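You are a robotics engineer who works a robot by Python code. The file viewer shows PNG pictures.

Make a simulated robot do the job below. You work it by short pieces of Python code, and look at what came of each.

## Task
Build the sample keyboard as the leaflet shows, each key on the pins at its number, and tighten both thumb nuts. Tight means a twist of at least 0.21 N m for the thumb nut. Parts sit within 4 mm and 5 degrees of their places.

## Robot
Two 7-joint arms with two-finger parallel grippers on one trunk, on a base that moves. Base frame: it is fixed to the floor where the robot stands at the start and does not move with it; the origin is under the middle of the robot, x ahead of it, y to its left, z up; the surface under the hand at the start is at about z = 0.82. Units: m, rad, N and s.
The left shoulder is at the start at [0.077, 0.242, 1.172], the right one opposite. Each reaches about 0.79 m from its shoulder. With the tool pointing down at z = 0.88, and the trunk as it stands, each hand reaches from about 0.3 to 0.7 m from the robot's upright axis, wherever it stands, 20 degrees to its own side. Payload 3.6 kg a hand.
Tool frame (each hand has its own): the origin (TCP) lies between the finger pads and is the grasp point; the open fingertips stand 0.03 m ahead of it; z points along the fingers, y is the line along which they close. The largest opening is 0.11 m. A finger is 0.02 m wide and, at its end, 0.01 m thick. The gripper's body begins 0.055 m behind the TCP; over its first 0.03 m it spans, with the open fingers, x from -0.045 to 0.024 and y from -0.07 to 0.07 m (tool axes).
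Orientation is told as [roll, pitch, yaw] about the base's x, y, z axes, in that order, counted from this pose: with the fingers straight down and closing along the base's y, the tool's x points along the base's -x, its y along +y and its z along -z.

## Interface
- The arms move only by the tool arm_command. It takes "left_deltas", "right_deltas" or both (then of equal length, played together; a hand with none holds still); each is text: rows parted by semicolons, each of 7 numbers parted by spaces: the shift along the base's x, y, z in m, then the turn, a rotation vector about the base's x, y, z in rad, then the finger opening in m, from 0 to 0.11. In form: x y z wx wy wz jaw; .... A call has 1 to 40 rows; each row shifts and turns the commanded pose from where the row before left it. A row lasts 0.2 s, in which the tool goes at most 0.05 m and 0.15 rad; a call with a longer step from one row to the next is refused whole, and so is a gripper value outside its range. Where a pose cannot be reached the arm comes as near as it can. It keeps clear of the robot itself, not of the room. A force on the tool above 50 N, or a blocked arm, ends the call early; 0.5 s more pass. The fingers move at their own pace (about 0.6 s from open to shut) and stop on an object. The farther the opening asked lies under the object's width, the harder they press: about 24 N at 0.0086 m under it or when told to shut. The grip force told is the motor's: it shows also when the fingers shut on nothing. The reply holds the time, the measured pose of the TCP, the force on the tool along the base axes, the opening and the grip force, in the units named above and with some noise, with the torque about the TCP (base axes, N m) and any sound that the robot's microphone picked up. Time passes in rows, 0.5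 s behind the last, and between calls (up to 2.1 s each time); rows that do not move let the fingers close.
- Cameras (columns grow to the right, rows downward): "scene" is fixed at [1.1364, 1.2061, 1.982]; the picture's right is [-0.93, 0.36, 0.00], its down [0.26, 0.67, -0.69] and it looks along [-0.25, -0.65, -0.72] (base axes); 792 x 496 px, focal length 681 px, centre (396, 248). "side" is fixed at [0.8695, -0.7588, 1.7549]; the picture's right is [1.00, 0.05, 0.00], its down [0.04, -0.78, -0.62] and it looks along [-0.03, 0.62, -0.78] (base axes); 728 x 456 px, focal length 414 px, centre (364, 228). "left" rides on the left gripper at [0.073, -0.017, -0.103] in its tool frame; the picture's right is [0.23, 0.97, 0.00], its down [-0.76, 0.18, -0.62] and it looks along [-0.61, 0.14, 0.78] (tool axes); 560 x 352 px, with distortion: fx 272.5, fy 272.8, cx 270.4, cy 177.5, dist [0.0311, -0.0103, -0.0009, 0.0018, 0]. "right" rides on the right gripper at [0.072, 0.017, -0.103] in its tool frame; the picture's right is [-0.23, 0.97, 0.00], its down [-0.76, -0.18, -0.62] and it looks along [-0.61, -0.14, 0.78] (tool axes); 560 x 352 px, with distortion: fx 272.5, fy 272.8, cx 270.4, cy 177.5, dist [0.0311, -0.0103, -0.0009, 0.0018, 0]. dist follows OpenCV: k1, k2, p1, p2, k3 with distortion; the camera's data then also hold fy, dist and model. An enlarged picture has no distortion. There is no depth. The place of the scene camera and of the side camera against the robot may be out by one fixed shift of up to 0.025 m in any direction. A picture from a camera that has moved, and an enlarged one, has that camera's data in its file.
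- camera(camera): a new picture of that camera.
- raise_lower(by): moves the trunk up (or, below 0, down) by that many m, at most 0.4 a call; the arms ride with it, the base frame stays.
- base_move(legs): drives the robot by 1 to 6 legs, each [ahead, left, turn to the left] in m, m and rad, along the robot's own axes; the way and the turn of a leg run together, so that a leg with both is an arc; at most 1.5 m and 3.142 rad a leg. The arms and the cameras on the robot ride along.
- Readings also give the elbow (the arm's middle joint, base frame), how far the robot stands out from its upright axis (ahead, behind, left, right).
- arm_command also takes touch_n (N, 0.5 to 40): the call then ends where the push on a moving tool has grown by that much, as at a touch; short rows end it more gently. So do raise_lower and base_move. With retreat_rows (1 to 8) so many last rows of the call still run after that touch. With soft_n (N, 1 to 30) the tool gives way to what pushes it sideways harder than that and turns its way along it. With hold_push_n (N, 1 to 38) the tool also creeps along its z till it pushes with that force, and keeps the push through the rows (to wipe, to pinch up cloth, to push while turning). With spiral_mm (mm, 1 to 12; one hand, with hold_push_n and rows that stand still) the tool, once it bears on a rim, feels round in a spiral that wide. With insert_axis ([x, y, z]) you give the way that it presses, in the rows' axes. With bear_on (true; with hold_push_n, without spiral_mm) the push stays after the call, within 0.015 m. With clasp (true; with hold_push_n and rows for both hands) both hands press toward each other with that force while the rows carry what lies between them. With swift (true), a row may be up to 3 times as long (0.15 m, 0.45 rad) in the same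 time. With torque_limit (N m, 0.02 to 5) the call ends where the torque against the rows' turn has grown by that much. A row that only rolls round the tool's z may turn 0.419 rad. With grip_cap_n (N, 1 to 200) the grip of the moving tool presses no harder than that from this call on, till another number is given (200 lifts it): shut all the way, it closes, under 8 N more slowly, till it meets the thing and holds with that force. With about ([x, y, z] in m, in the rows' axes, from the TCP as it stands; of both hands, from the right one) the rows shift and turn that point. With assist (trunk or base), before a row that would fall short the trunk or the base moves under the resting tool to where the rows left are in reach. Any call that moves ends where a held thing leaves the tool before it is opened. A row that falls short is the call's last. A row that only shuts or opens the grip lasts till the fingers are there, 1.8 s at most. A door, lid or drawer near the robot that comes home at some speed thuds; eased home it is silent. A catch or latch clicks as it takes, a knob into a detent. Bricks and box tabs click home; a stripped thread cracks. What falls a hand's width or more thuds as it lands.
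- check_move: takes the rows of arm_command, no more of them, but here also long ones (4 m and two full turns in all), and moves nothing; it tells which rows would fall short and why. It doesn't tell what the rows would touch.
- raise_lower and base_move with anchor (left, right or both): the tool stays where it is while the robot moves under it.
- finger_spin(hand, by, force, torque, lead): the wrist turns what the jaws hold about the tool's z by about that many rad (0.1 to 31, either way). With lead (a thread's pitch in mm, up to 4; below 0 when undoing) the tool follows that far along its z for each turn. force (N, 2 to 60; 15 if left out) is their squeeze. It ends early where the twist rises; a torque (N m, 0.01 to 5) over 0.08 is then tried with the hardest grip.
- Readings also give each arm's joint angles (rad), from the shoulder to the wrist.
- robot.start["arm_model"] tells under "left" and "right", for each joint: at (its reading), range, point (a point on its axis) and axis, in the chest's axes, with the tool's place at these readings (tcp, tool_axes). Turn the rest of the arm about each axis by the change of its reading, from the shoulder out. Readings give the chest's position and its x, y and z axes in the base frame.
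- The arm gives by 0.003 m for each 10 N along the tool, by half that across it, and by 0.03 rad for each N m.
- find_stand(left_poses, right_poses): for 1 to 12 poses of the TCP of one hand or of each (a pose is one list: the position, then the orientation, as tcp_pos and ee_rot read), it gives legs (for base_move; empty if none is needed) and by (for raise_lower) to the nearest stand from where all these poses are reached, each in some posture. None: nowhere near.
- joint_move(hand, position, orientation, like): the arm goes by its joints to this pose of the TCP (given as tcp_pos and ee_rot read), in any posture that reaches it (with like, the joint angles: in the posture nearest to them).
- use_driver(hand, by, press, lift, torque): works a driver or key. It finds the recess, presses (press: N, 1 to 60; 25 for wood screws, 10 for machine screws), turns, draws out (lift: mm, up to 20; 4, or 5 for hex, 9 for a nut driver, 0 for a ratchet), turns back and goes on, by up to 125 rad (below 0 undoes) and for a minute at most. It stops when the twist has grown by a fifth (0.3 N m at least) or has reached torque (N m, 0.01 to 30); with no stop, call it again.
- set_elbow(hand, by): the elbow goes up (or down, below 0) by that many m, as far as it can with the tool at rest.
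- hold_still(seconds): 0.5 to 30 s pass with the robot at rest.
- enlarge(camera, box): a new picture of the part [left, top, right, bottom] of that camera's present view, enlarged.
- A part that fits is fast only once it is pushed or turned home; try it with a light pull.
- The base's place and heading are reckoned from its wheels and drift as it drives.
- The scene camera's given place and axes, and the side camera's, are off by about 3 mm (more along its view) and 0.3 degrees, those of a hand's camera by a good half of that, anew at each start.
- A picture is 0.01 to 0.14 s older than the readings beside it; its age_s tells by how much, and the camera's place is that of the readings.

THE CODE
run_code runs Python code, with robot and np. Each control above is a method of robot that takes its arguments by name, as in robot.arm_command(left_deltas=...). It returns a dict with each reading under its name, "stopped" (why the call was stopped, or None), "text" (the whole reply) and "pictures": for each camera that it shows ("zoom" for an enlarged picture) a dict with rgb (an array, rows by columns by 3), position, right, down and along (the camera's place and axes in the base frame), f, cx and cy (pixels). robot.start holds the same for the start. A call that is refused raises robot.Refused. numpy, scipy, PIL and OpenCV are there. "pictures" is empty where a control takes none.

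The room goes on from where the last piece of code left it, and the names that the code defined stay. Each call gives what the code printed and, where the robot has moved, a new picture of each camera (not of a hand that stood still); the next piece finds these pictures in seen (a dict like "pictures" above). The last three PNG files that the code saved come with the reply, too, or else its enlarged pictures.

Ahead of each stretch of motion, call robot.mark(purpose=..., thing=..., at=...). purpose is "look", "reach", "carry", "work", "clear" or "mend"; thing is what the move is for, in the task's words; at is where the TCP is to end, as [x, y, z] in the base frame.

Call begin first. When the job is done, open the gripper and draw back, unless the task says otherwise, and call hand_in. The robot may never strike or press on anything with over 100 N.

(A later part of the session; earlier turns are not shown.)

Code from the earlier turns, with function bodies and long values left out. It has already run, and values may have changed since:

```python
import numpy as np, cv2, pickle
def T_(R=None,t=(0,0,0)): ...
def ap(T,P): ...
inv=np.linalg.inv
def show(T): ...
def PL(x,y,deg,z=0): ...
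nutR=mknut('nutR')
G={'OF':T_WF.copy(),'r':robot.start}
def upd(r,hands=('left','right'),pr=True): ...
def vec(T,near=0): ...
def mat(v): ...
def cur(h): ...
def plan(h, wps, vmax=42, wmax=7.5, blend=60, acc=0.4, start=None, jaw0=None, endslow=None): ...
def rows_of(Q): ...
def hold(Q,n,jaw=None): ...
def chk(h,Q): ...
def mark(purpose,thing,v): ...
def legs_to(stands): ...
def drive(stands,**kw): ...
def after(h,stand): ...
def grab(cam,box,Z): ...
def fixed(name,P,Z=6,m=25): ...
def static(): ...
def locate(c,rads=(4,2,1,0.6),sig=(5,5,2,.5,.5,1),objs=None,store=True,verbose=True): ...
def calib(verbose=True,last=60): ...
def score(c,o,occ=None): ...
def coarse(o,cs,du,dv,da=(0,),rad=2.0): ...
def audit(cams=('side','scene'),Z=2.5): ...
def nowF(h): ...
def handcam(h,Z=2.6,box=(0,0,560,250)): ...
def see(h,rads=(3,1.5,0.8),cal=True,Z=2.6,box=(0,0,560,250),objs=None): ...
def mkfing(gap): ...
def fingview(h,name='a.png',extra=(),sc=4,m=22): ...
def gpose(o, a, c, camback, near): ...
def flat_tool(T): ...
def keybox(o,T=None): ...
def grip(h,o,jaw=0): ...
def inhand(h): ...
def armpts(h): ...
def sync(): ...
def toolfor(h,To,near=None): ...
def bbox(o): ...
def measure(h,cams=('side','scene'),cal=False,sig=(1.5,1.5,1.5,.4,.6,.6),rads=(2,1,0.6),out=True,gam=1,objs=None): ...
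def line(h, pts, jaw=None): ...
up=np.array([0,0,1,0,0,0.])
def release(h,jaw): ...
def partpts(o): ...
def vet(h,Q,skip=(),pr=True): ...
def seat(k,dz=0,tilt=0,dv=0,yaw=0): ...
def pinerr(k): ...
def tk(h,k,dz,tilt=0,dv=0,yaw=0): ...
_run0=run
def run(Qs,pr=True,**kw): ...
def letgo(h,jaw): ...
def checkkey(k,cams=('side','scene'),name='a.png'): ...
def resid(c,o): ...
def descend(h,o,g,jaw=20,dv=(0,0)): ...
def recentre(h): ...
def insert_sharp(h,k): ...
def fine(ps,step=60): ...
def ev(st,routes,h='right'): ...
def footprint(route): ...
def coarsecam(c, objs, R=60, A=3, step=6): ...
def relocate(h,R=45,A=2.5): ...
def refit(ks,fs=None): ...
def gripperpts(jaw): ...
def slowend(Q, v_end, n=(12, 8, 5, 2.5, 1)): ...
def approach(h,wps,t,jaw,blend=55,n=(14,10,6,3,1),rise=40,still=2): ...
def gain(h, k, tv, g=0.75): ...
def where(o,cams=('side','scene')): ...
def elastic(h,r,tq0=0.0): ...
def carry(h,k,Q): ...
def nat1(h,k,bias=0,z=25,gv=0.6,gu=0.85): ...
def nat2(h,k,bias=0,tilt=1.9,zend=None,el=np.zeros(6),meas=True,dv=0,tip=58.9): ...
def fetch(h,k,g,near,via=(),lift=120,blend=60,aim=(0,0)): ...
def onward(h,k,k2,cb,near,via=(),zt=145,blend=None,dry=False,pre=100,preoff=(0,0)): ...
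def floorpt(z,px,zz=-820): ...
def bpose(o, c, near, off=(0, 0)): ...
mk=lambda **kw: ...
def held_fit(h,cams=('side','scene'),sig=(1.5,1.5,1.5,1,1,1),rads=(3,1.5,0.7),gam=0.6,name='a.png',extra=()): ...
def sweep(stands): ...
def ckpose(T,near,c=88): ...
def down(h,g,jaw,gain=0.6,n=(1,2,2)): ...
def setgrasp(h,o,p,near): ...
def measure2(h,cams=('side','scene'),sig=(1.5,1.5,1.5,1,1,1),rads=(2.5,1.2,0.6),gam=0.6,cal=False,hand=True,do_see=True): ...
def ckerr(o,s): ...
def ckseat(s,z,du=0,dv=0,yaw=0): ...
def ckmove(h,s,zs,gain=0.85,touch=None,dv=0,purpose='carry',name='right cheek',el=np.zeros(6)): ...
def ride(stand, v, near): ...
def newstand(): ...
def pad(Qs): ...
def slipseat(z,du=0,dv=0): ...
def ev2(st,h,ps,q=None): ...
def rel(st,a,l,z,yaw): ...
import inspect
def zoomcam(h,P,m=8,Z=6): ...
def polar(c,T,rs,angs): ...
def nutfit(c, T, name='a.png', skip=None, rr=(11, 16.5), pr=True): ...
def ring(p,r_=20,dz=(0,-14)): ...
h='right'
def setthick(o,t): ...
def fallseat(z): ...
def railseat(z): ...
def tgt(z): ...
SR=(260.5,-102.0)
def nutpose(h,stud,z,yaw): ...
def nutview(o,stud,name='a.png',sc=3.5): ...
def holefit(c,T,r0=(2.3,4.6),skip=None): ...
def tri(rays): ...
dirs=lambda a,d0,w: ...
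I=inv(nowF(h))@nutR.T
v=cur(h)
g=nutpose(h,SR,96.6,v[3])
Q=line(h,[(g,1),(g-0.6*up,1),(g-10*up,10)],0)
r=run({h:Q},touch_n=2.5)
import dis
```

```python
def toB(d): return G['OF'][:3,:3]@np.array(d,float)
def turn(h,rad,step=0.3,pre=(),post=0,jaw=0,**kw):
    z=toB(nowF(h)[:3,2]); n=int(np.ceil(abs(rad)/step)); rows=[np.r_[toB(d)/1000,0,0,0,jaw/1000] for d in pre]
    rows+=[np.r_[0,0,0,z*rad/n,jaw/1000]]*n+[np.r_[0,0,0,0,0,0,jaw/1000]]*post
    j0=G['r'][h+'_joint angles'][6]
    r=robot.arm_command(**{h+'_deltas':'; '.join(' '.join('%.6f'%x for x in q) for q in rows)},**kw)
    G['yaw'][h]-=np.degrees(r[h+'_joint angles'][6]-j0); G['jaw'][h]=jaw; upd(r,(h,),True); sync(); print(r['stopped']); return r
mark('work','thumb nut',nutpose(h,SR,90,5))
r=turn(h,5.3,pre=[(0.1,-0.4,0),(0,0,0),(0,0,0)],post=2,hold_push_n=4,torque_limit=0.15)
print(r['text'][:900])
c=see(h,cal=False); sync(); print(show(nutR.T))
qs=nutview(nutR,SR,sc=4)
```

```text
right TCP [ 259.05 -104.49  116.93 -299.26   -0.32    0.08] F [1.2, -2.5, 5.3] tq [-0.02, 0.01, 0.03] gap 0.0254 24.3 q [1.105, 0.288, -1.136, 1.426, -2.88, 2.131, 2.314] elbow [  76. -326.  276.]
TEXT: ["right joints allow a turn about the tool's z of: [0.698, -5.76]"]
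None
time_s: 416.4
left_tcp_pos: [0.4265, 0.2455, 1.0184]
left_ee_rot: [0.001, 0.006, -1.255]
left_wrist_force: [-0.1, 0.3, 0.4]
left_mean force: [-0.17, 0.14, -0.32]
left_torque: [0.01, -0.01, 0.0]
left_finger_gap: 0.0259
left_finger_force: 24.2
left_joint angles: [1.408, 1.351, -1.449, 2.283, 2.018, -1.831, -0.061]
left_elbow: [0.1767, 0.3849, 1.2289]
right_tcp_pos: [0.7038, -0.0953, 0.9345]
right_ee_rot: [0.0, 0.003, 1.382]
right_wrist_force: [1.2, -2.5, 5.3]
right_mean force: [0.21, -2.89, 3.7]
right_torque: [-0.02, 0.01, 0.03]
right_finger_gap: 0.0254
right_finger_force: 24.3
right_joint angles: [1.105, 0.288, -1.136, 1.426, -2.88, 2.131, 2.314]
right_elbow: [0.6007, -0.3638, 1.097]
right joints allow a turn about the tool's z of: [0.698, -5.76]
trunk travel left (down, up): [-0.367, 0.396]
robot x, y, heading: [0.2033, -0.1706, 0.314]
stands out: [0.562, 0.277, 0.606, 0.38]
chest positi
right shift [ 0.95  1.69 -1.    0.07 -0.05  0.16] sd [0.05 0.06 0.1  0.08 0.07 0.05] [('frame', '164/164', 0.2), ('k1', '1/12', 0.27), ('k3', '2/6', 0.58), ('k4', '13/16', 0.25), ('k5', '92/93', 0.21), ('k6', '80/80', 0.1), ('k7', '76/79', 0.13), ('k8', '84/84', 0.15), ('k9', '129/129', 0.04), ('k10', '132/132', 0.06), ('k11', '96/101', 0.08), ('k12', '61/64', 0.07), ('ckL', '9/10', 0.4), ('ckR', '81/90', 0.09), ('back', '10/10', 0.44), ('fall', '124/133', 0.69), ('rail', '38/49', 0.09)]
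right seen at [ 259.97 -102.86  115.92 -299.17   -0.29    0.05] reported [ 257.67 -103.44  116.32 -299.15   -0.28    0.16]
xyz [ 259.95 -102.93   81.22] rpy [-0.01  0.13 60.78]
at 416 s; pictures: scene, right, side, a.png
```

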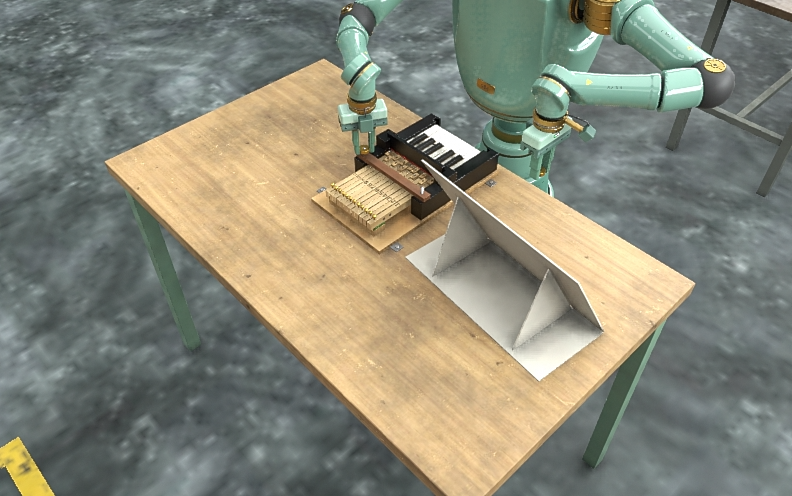

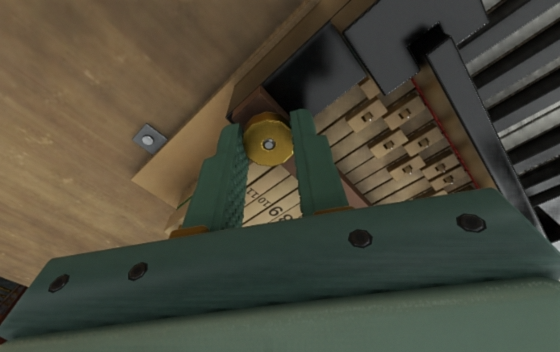

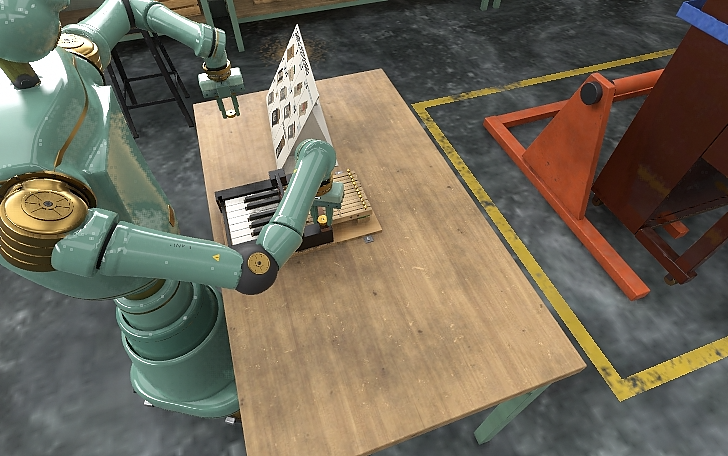

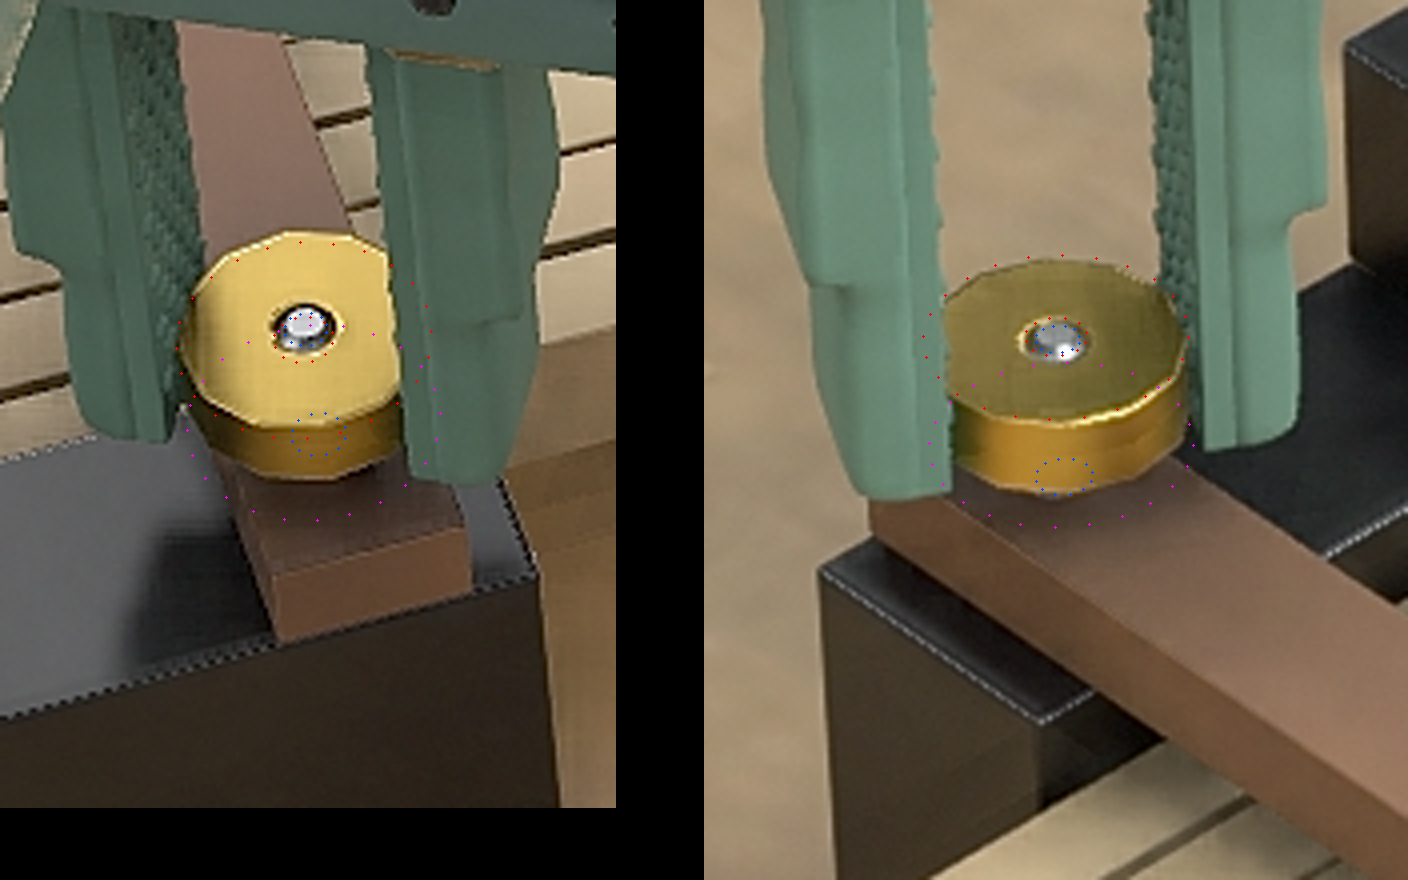

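```python
def spin(h,**kw):
    j0=G['r'][h+'_joint angles']; y0=cur(h)[3]
    r=robot.finger_spin(hand=h,**kw)
    G['yaw'][h]=y0-np.degrees(r[h+'_joint angles'][6]-j0[6]); G['jaw'][h]=r[h+'_finger_gap']*1000; upd(r,(h,),True)
    print(r['stopped']); print([l for l in r['text'].split('\n') if not l.startswith(('left_','right_','chest','robot x','trunk','stands'))]); return r
def nuttop(stud,z0,name='a.png',skips=(None,None)):
    # height of the nut's top face on the stud's axis from the two fixed cameras
    out=[]; qs=[fixed(n,ring([*stud,z0],24,(20,-28))) for n in ('side','scene')]; rays=[]
    for q,sk in zip(qs,skips):
        Tn,rf,ang=nutfit(q,T_(None,[*stud,z0]),name='_.png',skip=sk,pr=False); rays.append((q.pos,Tn[:3,3])); d=Tn[:3,3]-q.pos
        s=np.dot(np.array(stud)-q.pos[:2],d[:2])/np.dot(d[:2],d[:2]); out.append((q.name,round(q.pos[2]+s*d[2],2),round(rf,2),round(ang,1)))
    print(out,'triangulated',tri(rays)); return out
print(nuttop(SR,95.3))
G['held'].pop(h); nutR.T=PL(*SR,0,81.2)
mark('work','thumb nut',np.r_[SR,115,0,0,0])
r=spin(h,by=6.3,lead=1,torque=0.32)
qs=nutview(nutR,SR,sc=4)
```

```text
[('side', np.float64(95.64), np.float64(13.48), np.float64(7.8)), ('scene', np.float64(94.96), np.float64(13.44), np.float64(6.8))] triangulated (array([ 260.5552, -101.7775,   95.2194]), [np.float64(0.25), np.float64(0.25)])
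[('side', np.float64(95.64), np.float64(13.48), np.float64(7.8)), ('scene', np.float64(94.96), np.float64(13.44), np.float64(6.8))]
right TCP [ 261.07 -100.03  113.84 -301.12   -0.02   -0.03] F [0.6, -0.3, 0.5] tq [-0.04, 0.0, -0.01] gap 0.0404 0.2 q [1.236, 0.33, -1.344, 1.424, -2.611, 1.934, 2.527] elbow [  91. -336.  313.]
TEXT: ['fingers rolled: 6.301', 'strokes: 3']
None
['time_s: 440.7', 'fingers rolled: 6.301', 'strokes: 3']
at 441 s; pictures: scene, right, side, _.png, a.png
```

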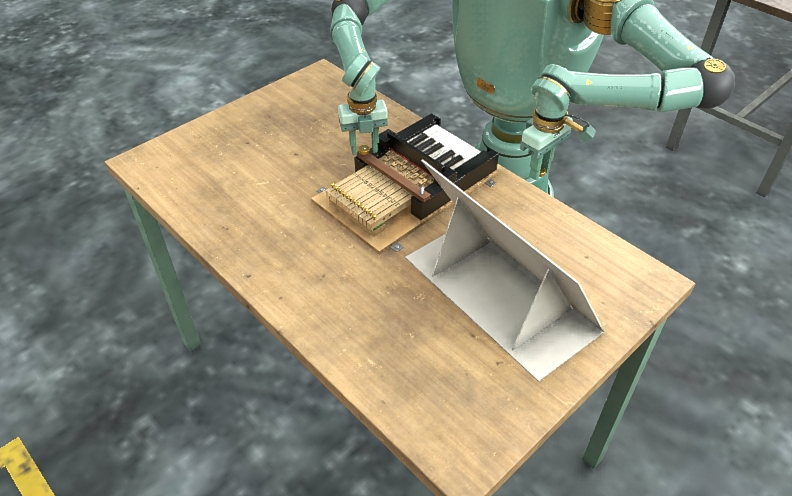

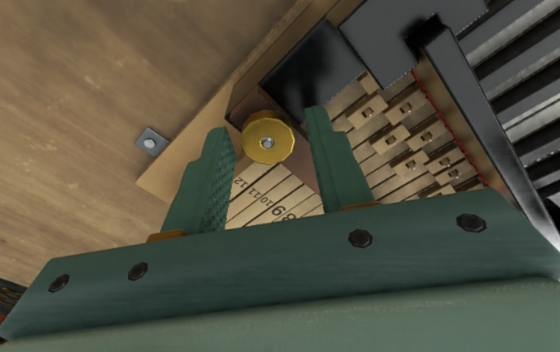

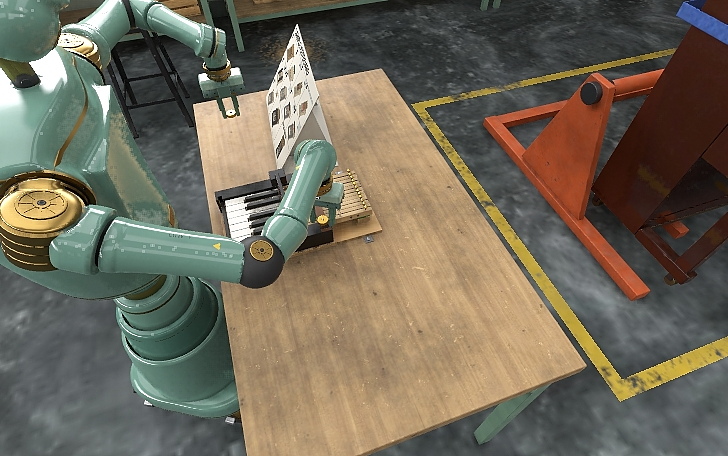

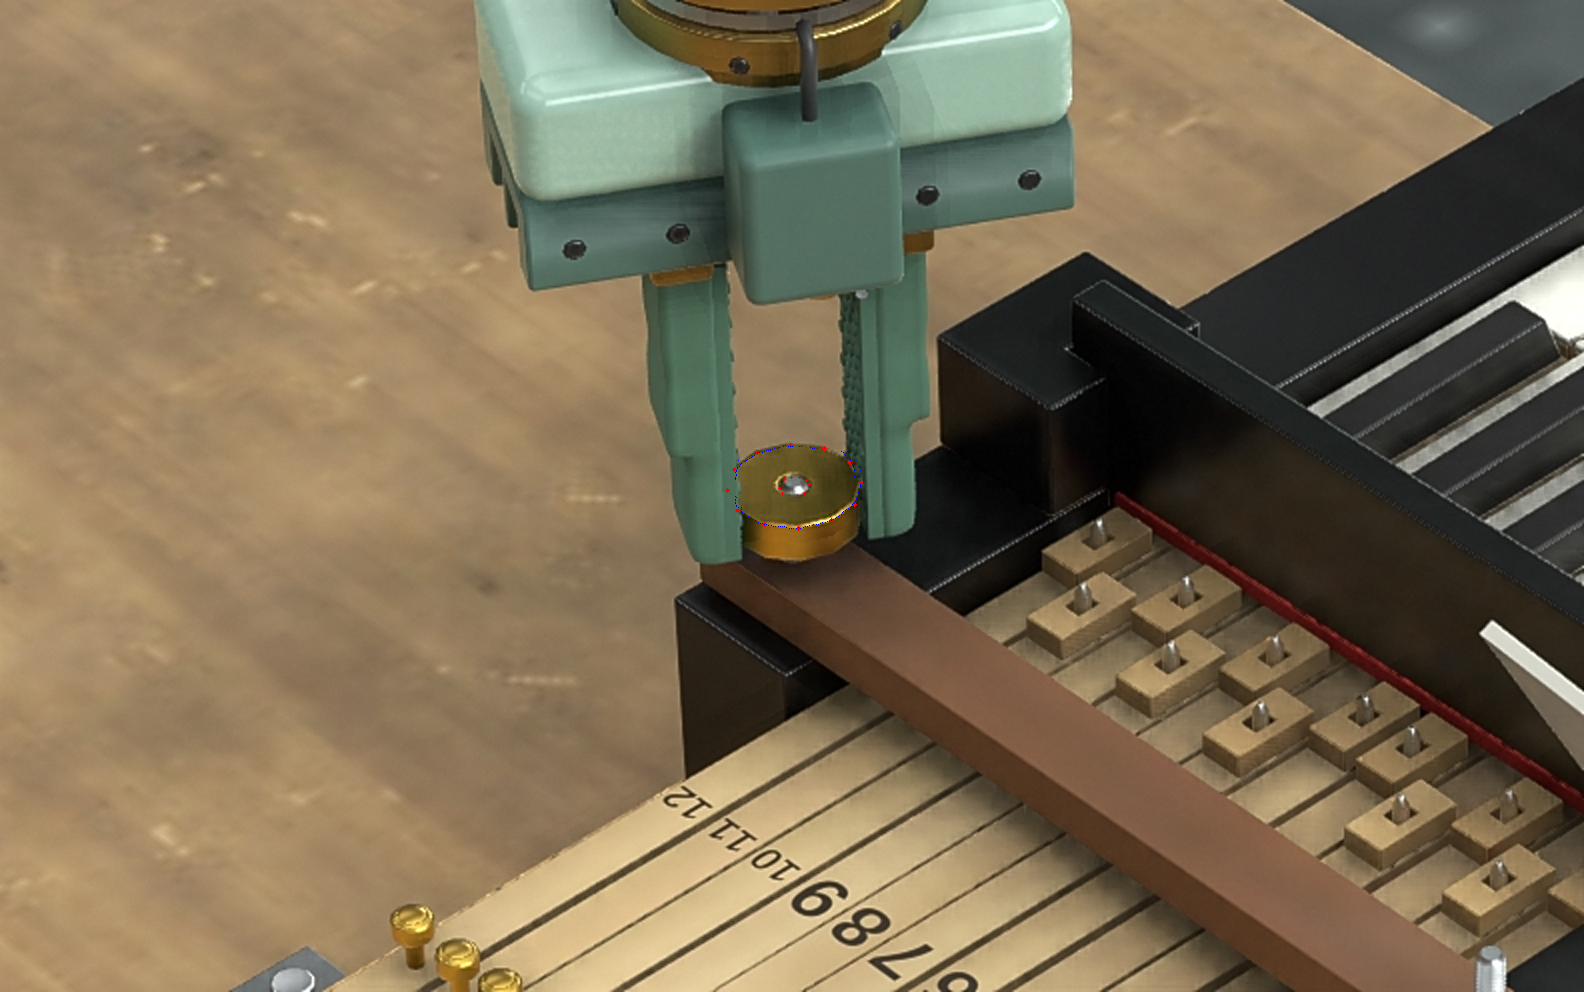

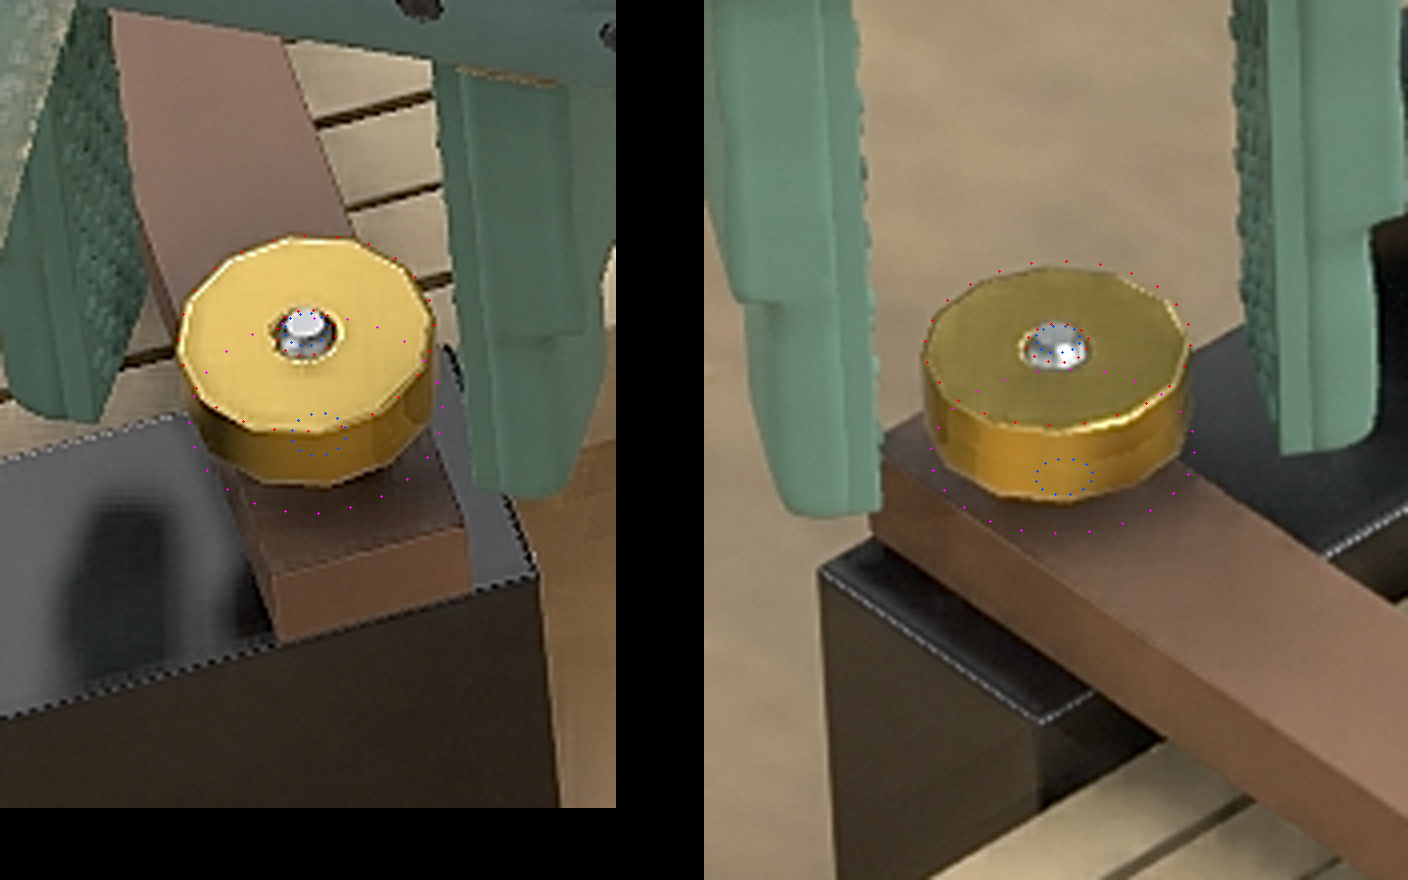

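```python
o=nuttop(SR,94.3)
c=see(h,cal=False)
print(cur(h))
ch=zoomcam(h,ring([*SR,94.3],22)); Tn,rf,ang=nutfit(ch,T_(None,[*SR,94.25]),name='b.png'); print('in tool',ap(inv(nowF(h)),Tn[:3,3]))
```

```text
[('side', np.float64(95.01), np.float64(13.23), np.float64(6.5)), ('scene', np.float64(94.03), np.float64(13.42), np.float64(6.2))] triangulated (array([ 260.5081, -101.627 ,   94.3781]), [np.float64(0.32), np.float64(0.32)])
right shift [-0.9  -1.86  1.21 -0.04  0.11 -0.09] sd [0.05 0.07 0.1  0.08 0.07 0.05] [('frame', '152/157', 0.2), ('k3', '11/17', 0.33), ('k4', '25/31', 0.11), ('k5', '93/93', 0.14), ('k6', '76/76', 0.1), ('k7', '83/83', 0.1), ('k8', '83/83', 0.09), ('k9', '126/126', 0.06), ('k10', '136/138', 0.07), ('k11', '108/108', 0.09), ('k12', '53/59', 0.05), ('ckL', '5/5', 0.23), ('ckR', '72/88', 0.07), ('fall', '124/141', 0.62), ('rail', '34/42', 0.18)]
right seen at [ 260.25 -101.86  115.06 -301.17   -0.04    0.04] reported [ 258.77 -100.61  114.24 -301.1    -0.02    0.08]
[ 260.2517 -101.8603  115.0601 -301.171    -0.0431    0.0353]
nut top [ 260.11 -102.31   94.25] flat r 13.36 flat normal 6.7 n 173 mad 0.068
in tool [ 0.4376 -0.1183 20.8105]
at 441 s; pictures: _.png, b.png
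```

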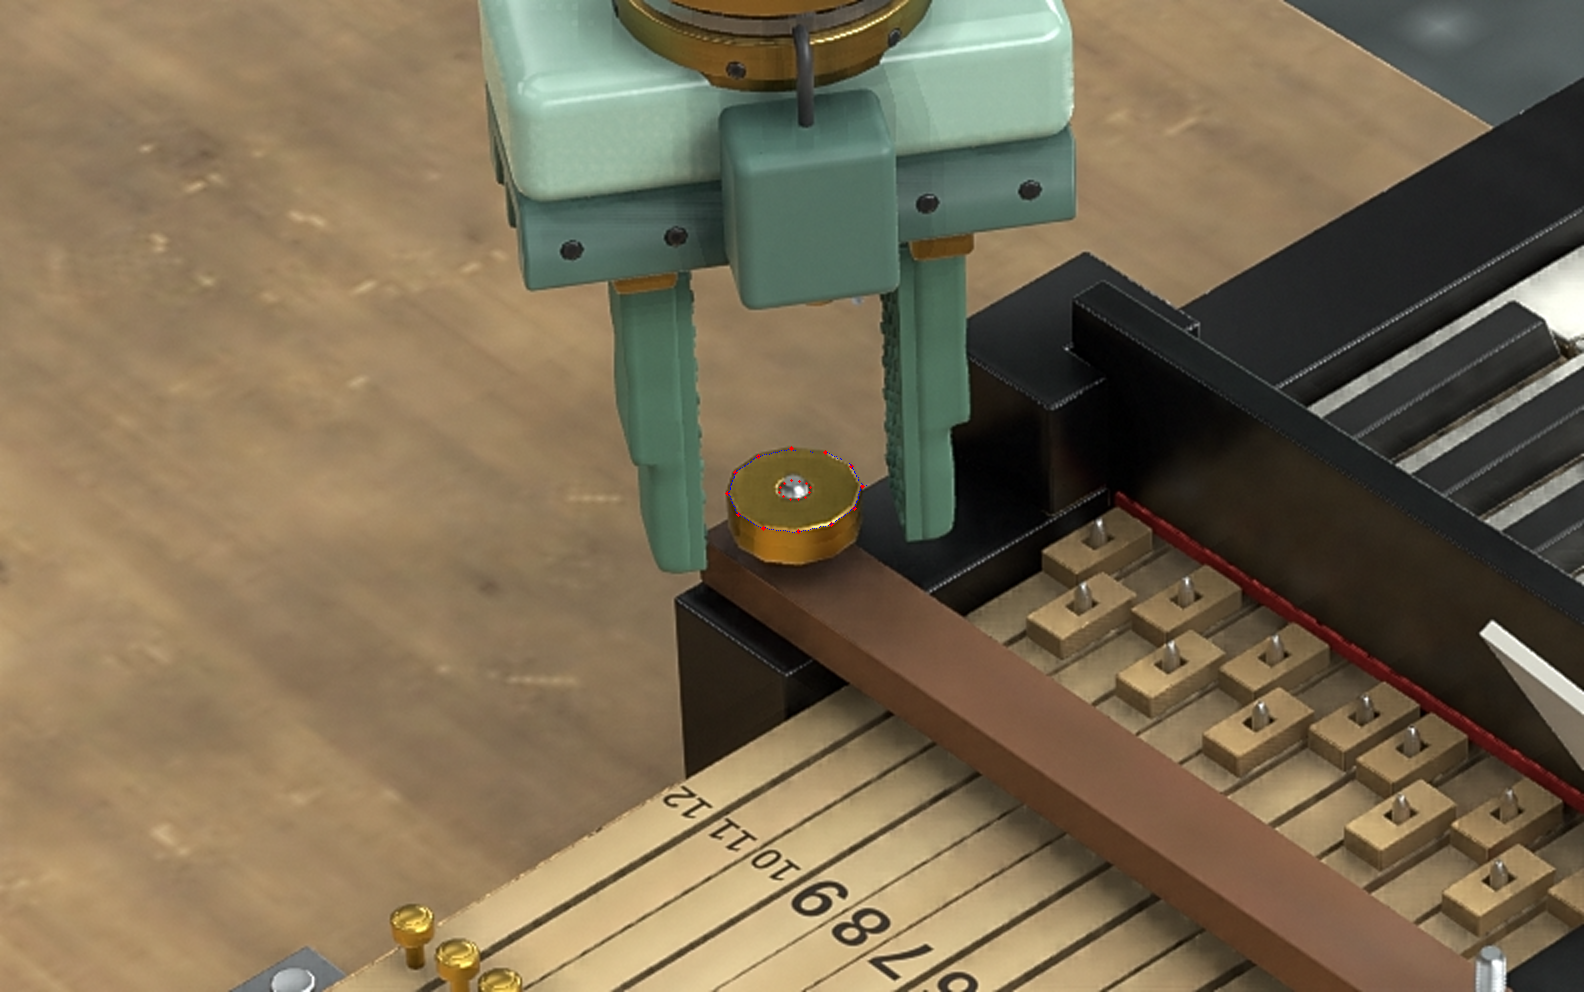

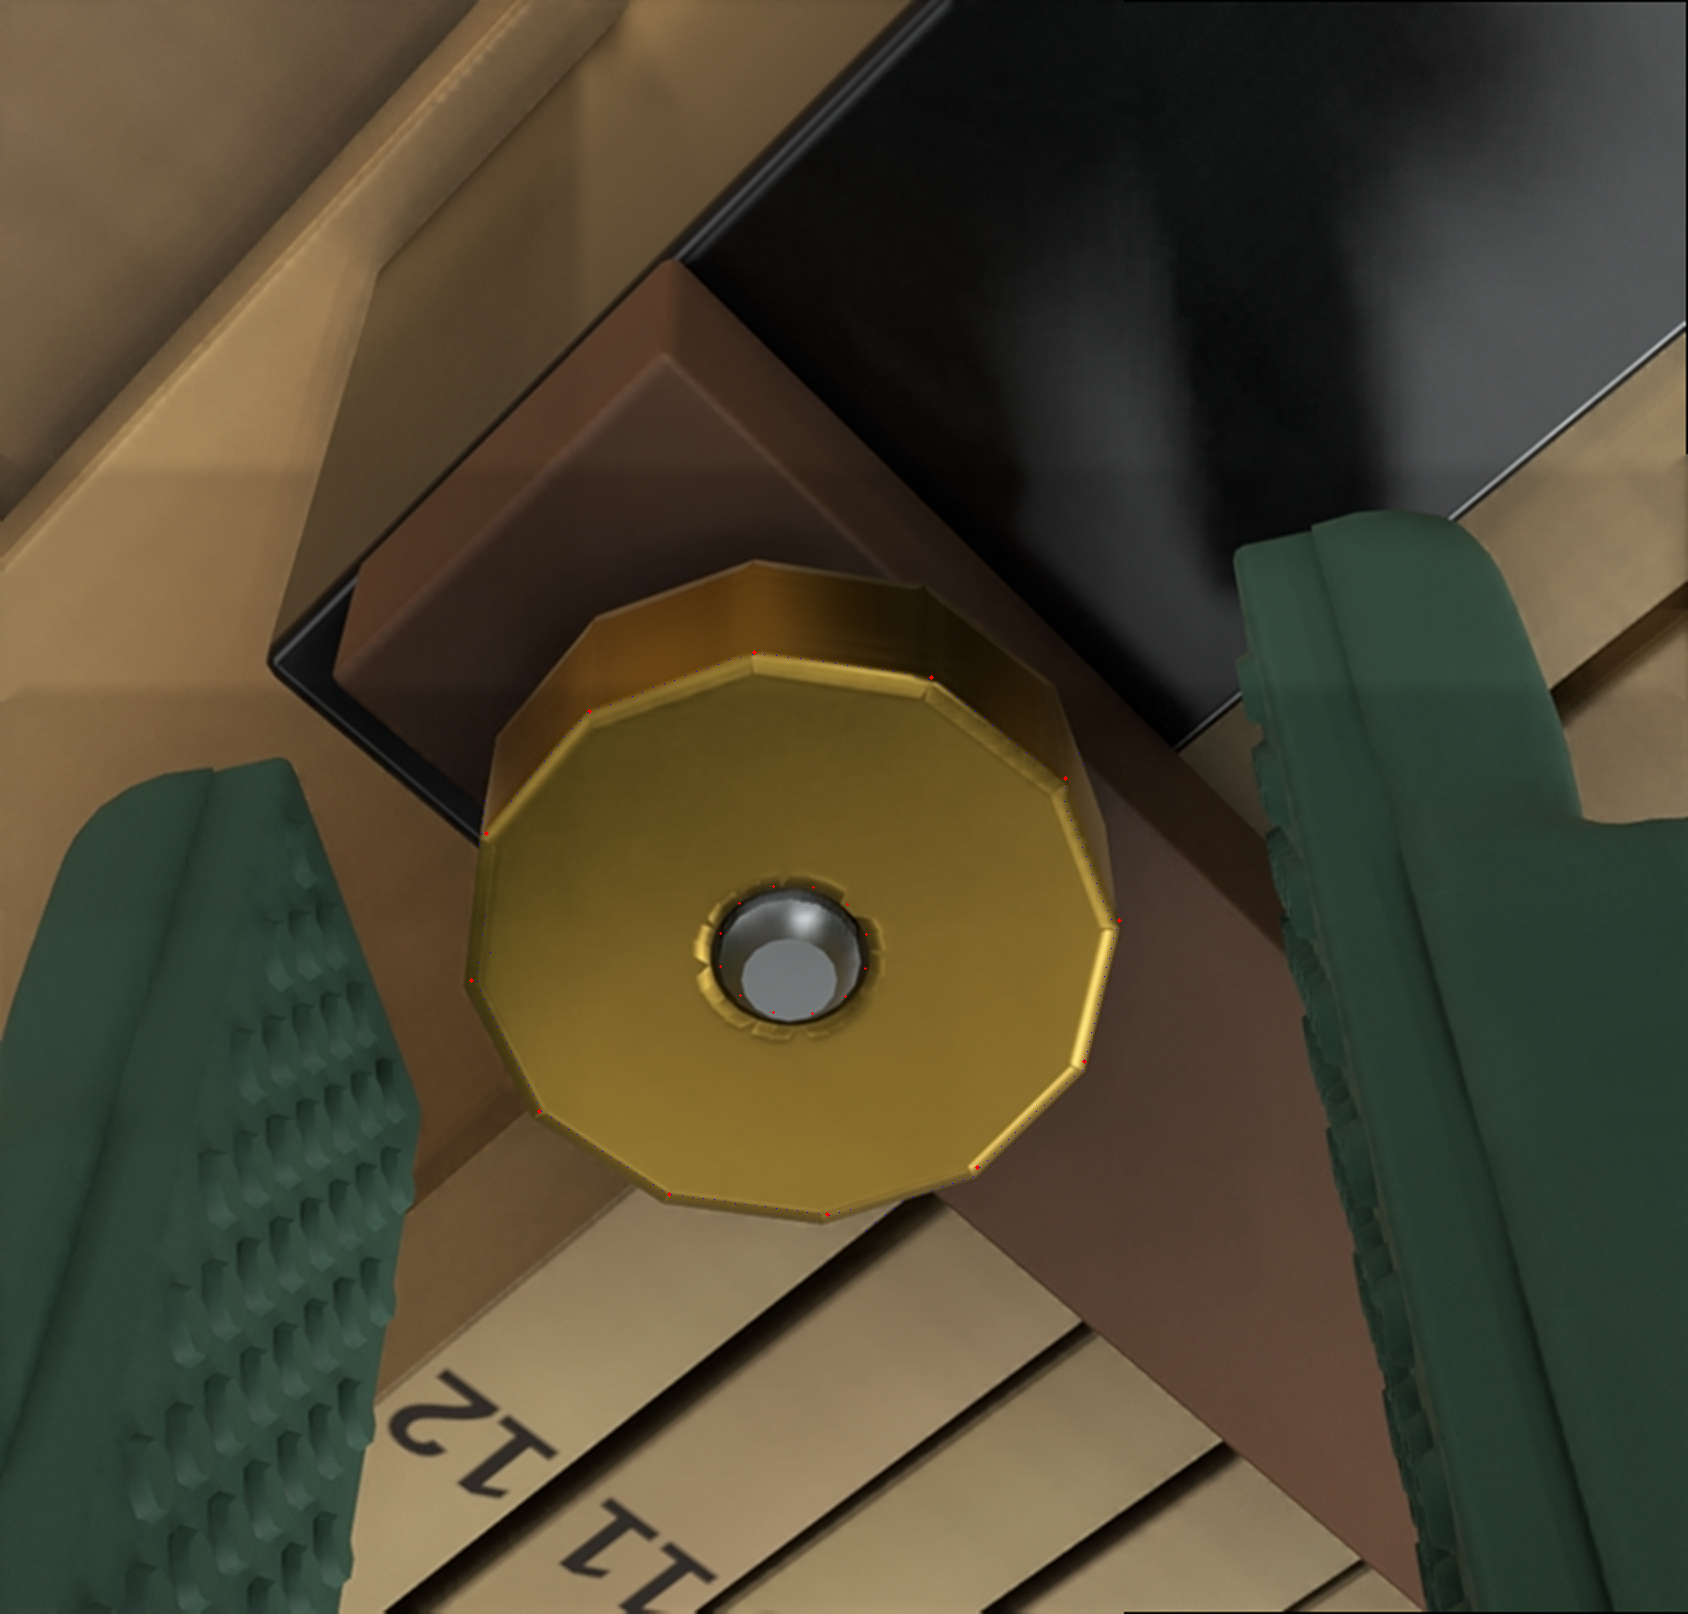

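```python
r=spin(h,by=25,lead=1,torque=0.32)
o=nuttop(SR,92)
c=see(h,cal=False)
ch=zoomcam(h,ring([*SR,92],22)); Tn,rf,ang=nutfit(ch,T_(None,[*SR,0.5*(o[0][1]+o[1][1])-0.2]),name='b.png'); print('in tool',ap(inv(nowF(h)),Tn[:3,3]))
```

```text
right TCP [ 261.06 -102.6   114.75 -311.41   -0.23    0.2 ] F [-0.4, -0.1, 0.1] tq [0.03, 0.0, -0.01] gap 0.04 0.0 q [1.335, 0.34, -1.494, 1.415, -2.436, 1.803, 2.801] elbow [  98. -338.  337.]
TEXT: ['fingers rolled: 19.024', 'strokes: 7']
None
['time_s: 508.3', 'fingers rolled: 19.024', 'strokes: 7']
[('side', np.float64(92.42), np.float64(13.4), np.float64(-6.1)), ('scene', np.float64(91.71), np.float64(13.42), np.float64(-5.4))] triangulated (array([ 260.5256, -101.7471,   91.9689]), [np.float64(0.25), np.float64(0.25)])
right shift [-0.19  0.91 -0.27 -0.04  0.09  0.01] sd [0.05 0.07 0.11 0.07 0.08 0.05] [('frame', '130/141', 0.21), ('k1', '34/36', 0.26), ('k2', '23/23', 0.15), ('k3', '53/58', 0.11), ('k4', '61/74', 0.19), ('k5', '88/91', 0.07), ('k6', '73/75', 0.08), ('k7', '78/80', 0.14), ('k8', '81/82', 0.1), ('k9', '112/113', 0.04), ('k10', '127/127', 0.06), ('k11', '128/128', 0.06), ('k12', '87/88', 0.03), ('ckR', '63/92', 0.14), ('fall', '55/117', 0.32), ('rail', '50/53', 0.16)]
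right seen at [ 260.95 -101.66  114.49 -311.4    -0.25    0.26] reported [ 259.58 -101.35  113.93 -311.33   -0.2     0.25]
nut top [ 260.18 -102.17   91.86] flat r 13.35 flat normal -5.3 n 177 mad 0.060
in tool [ 0.7578  0.231  22.6297]
at 508 s; pictures: scene, right, side, _.png, b.png
```

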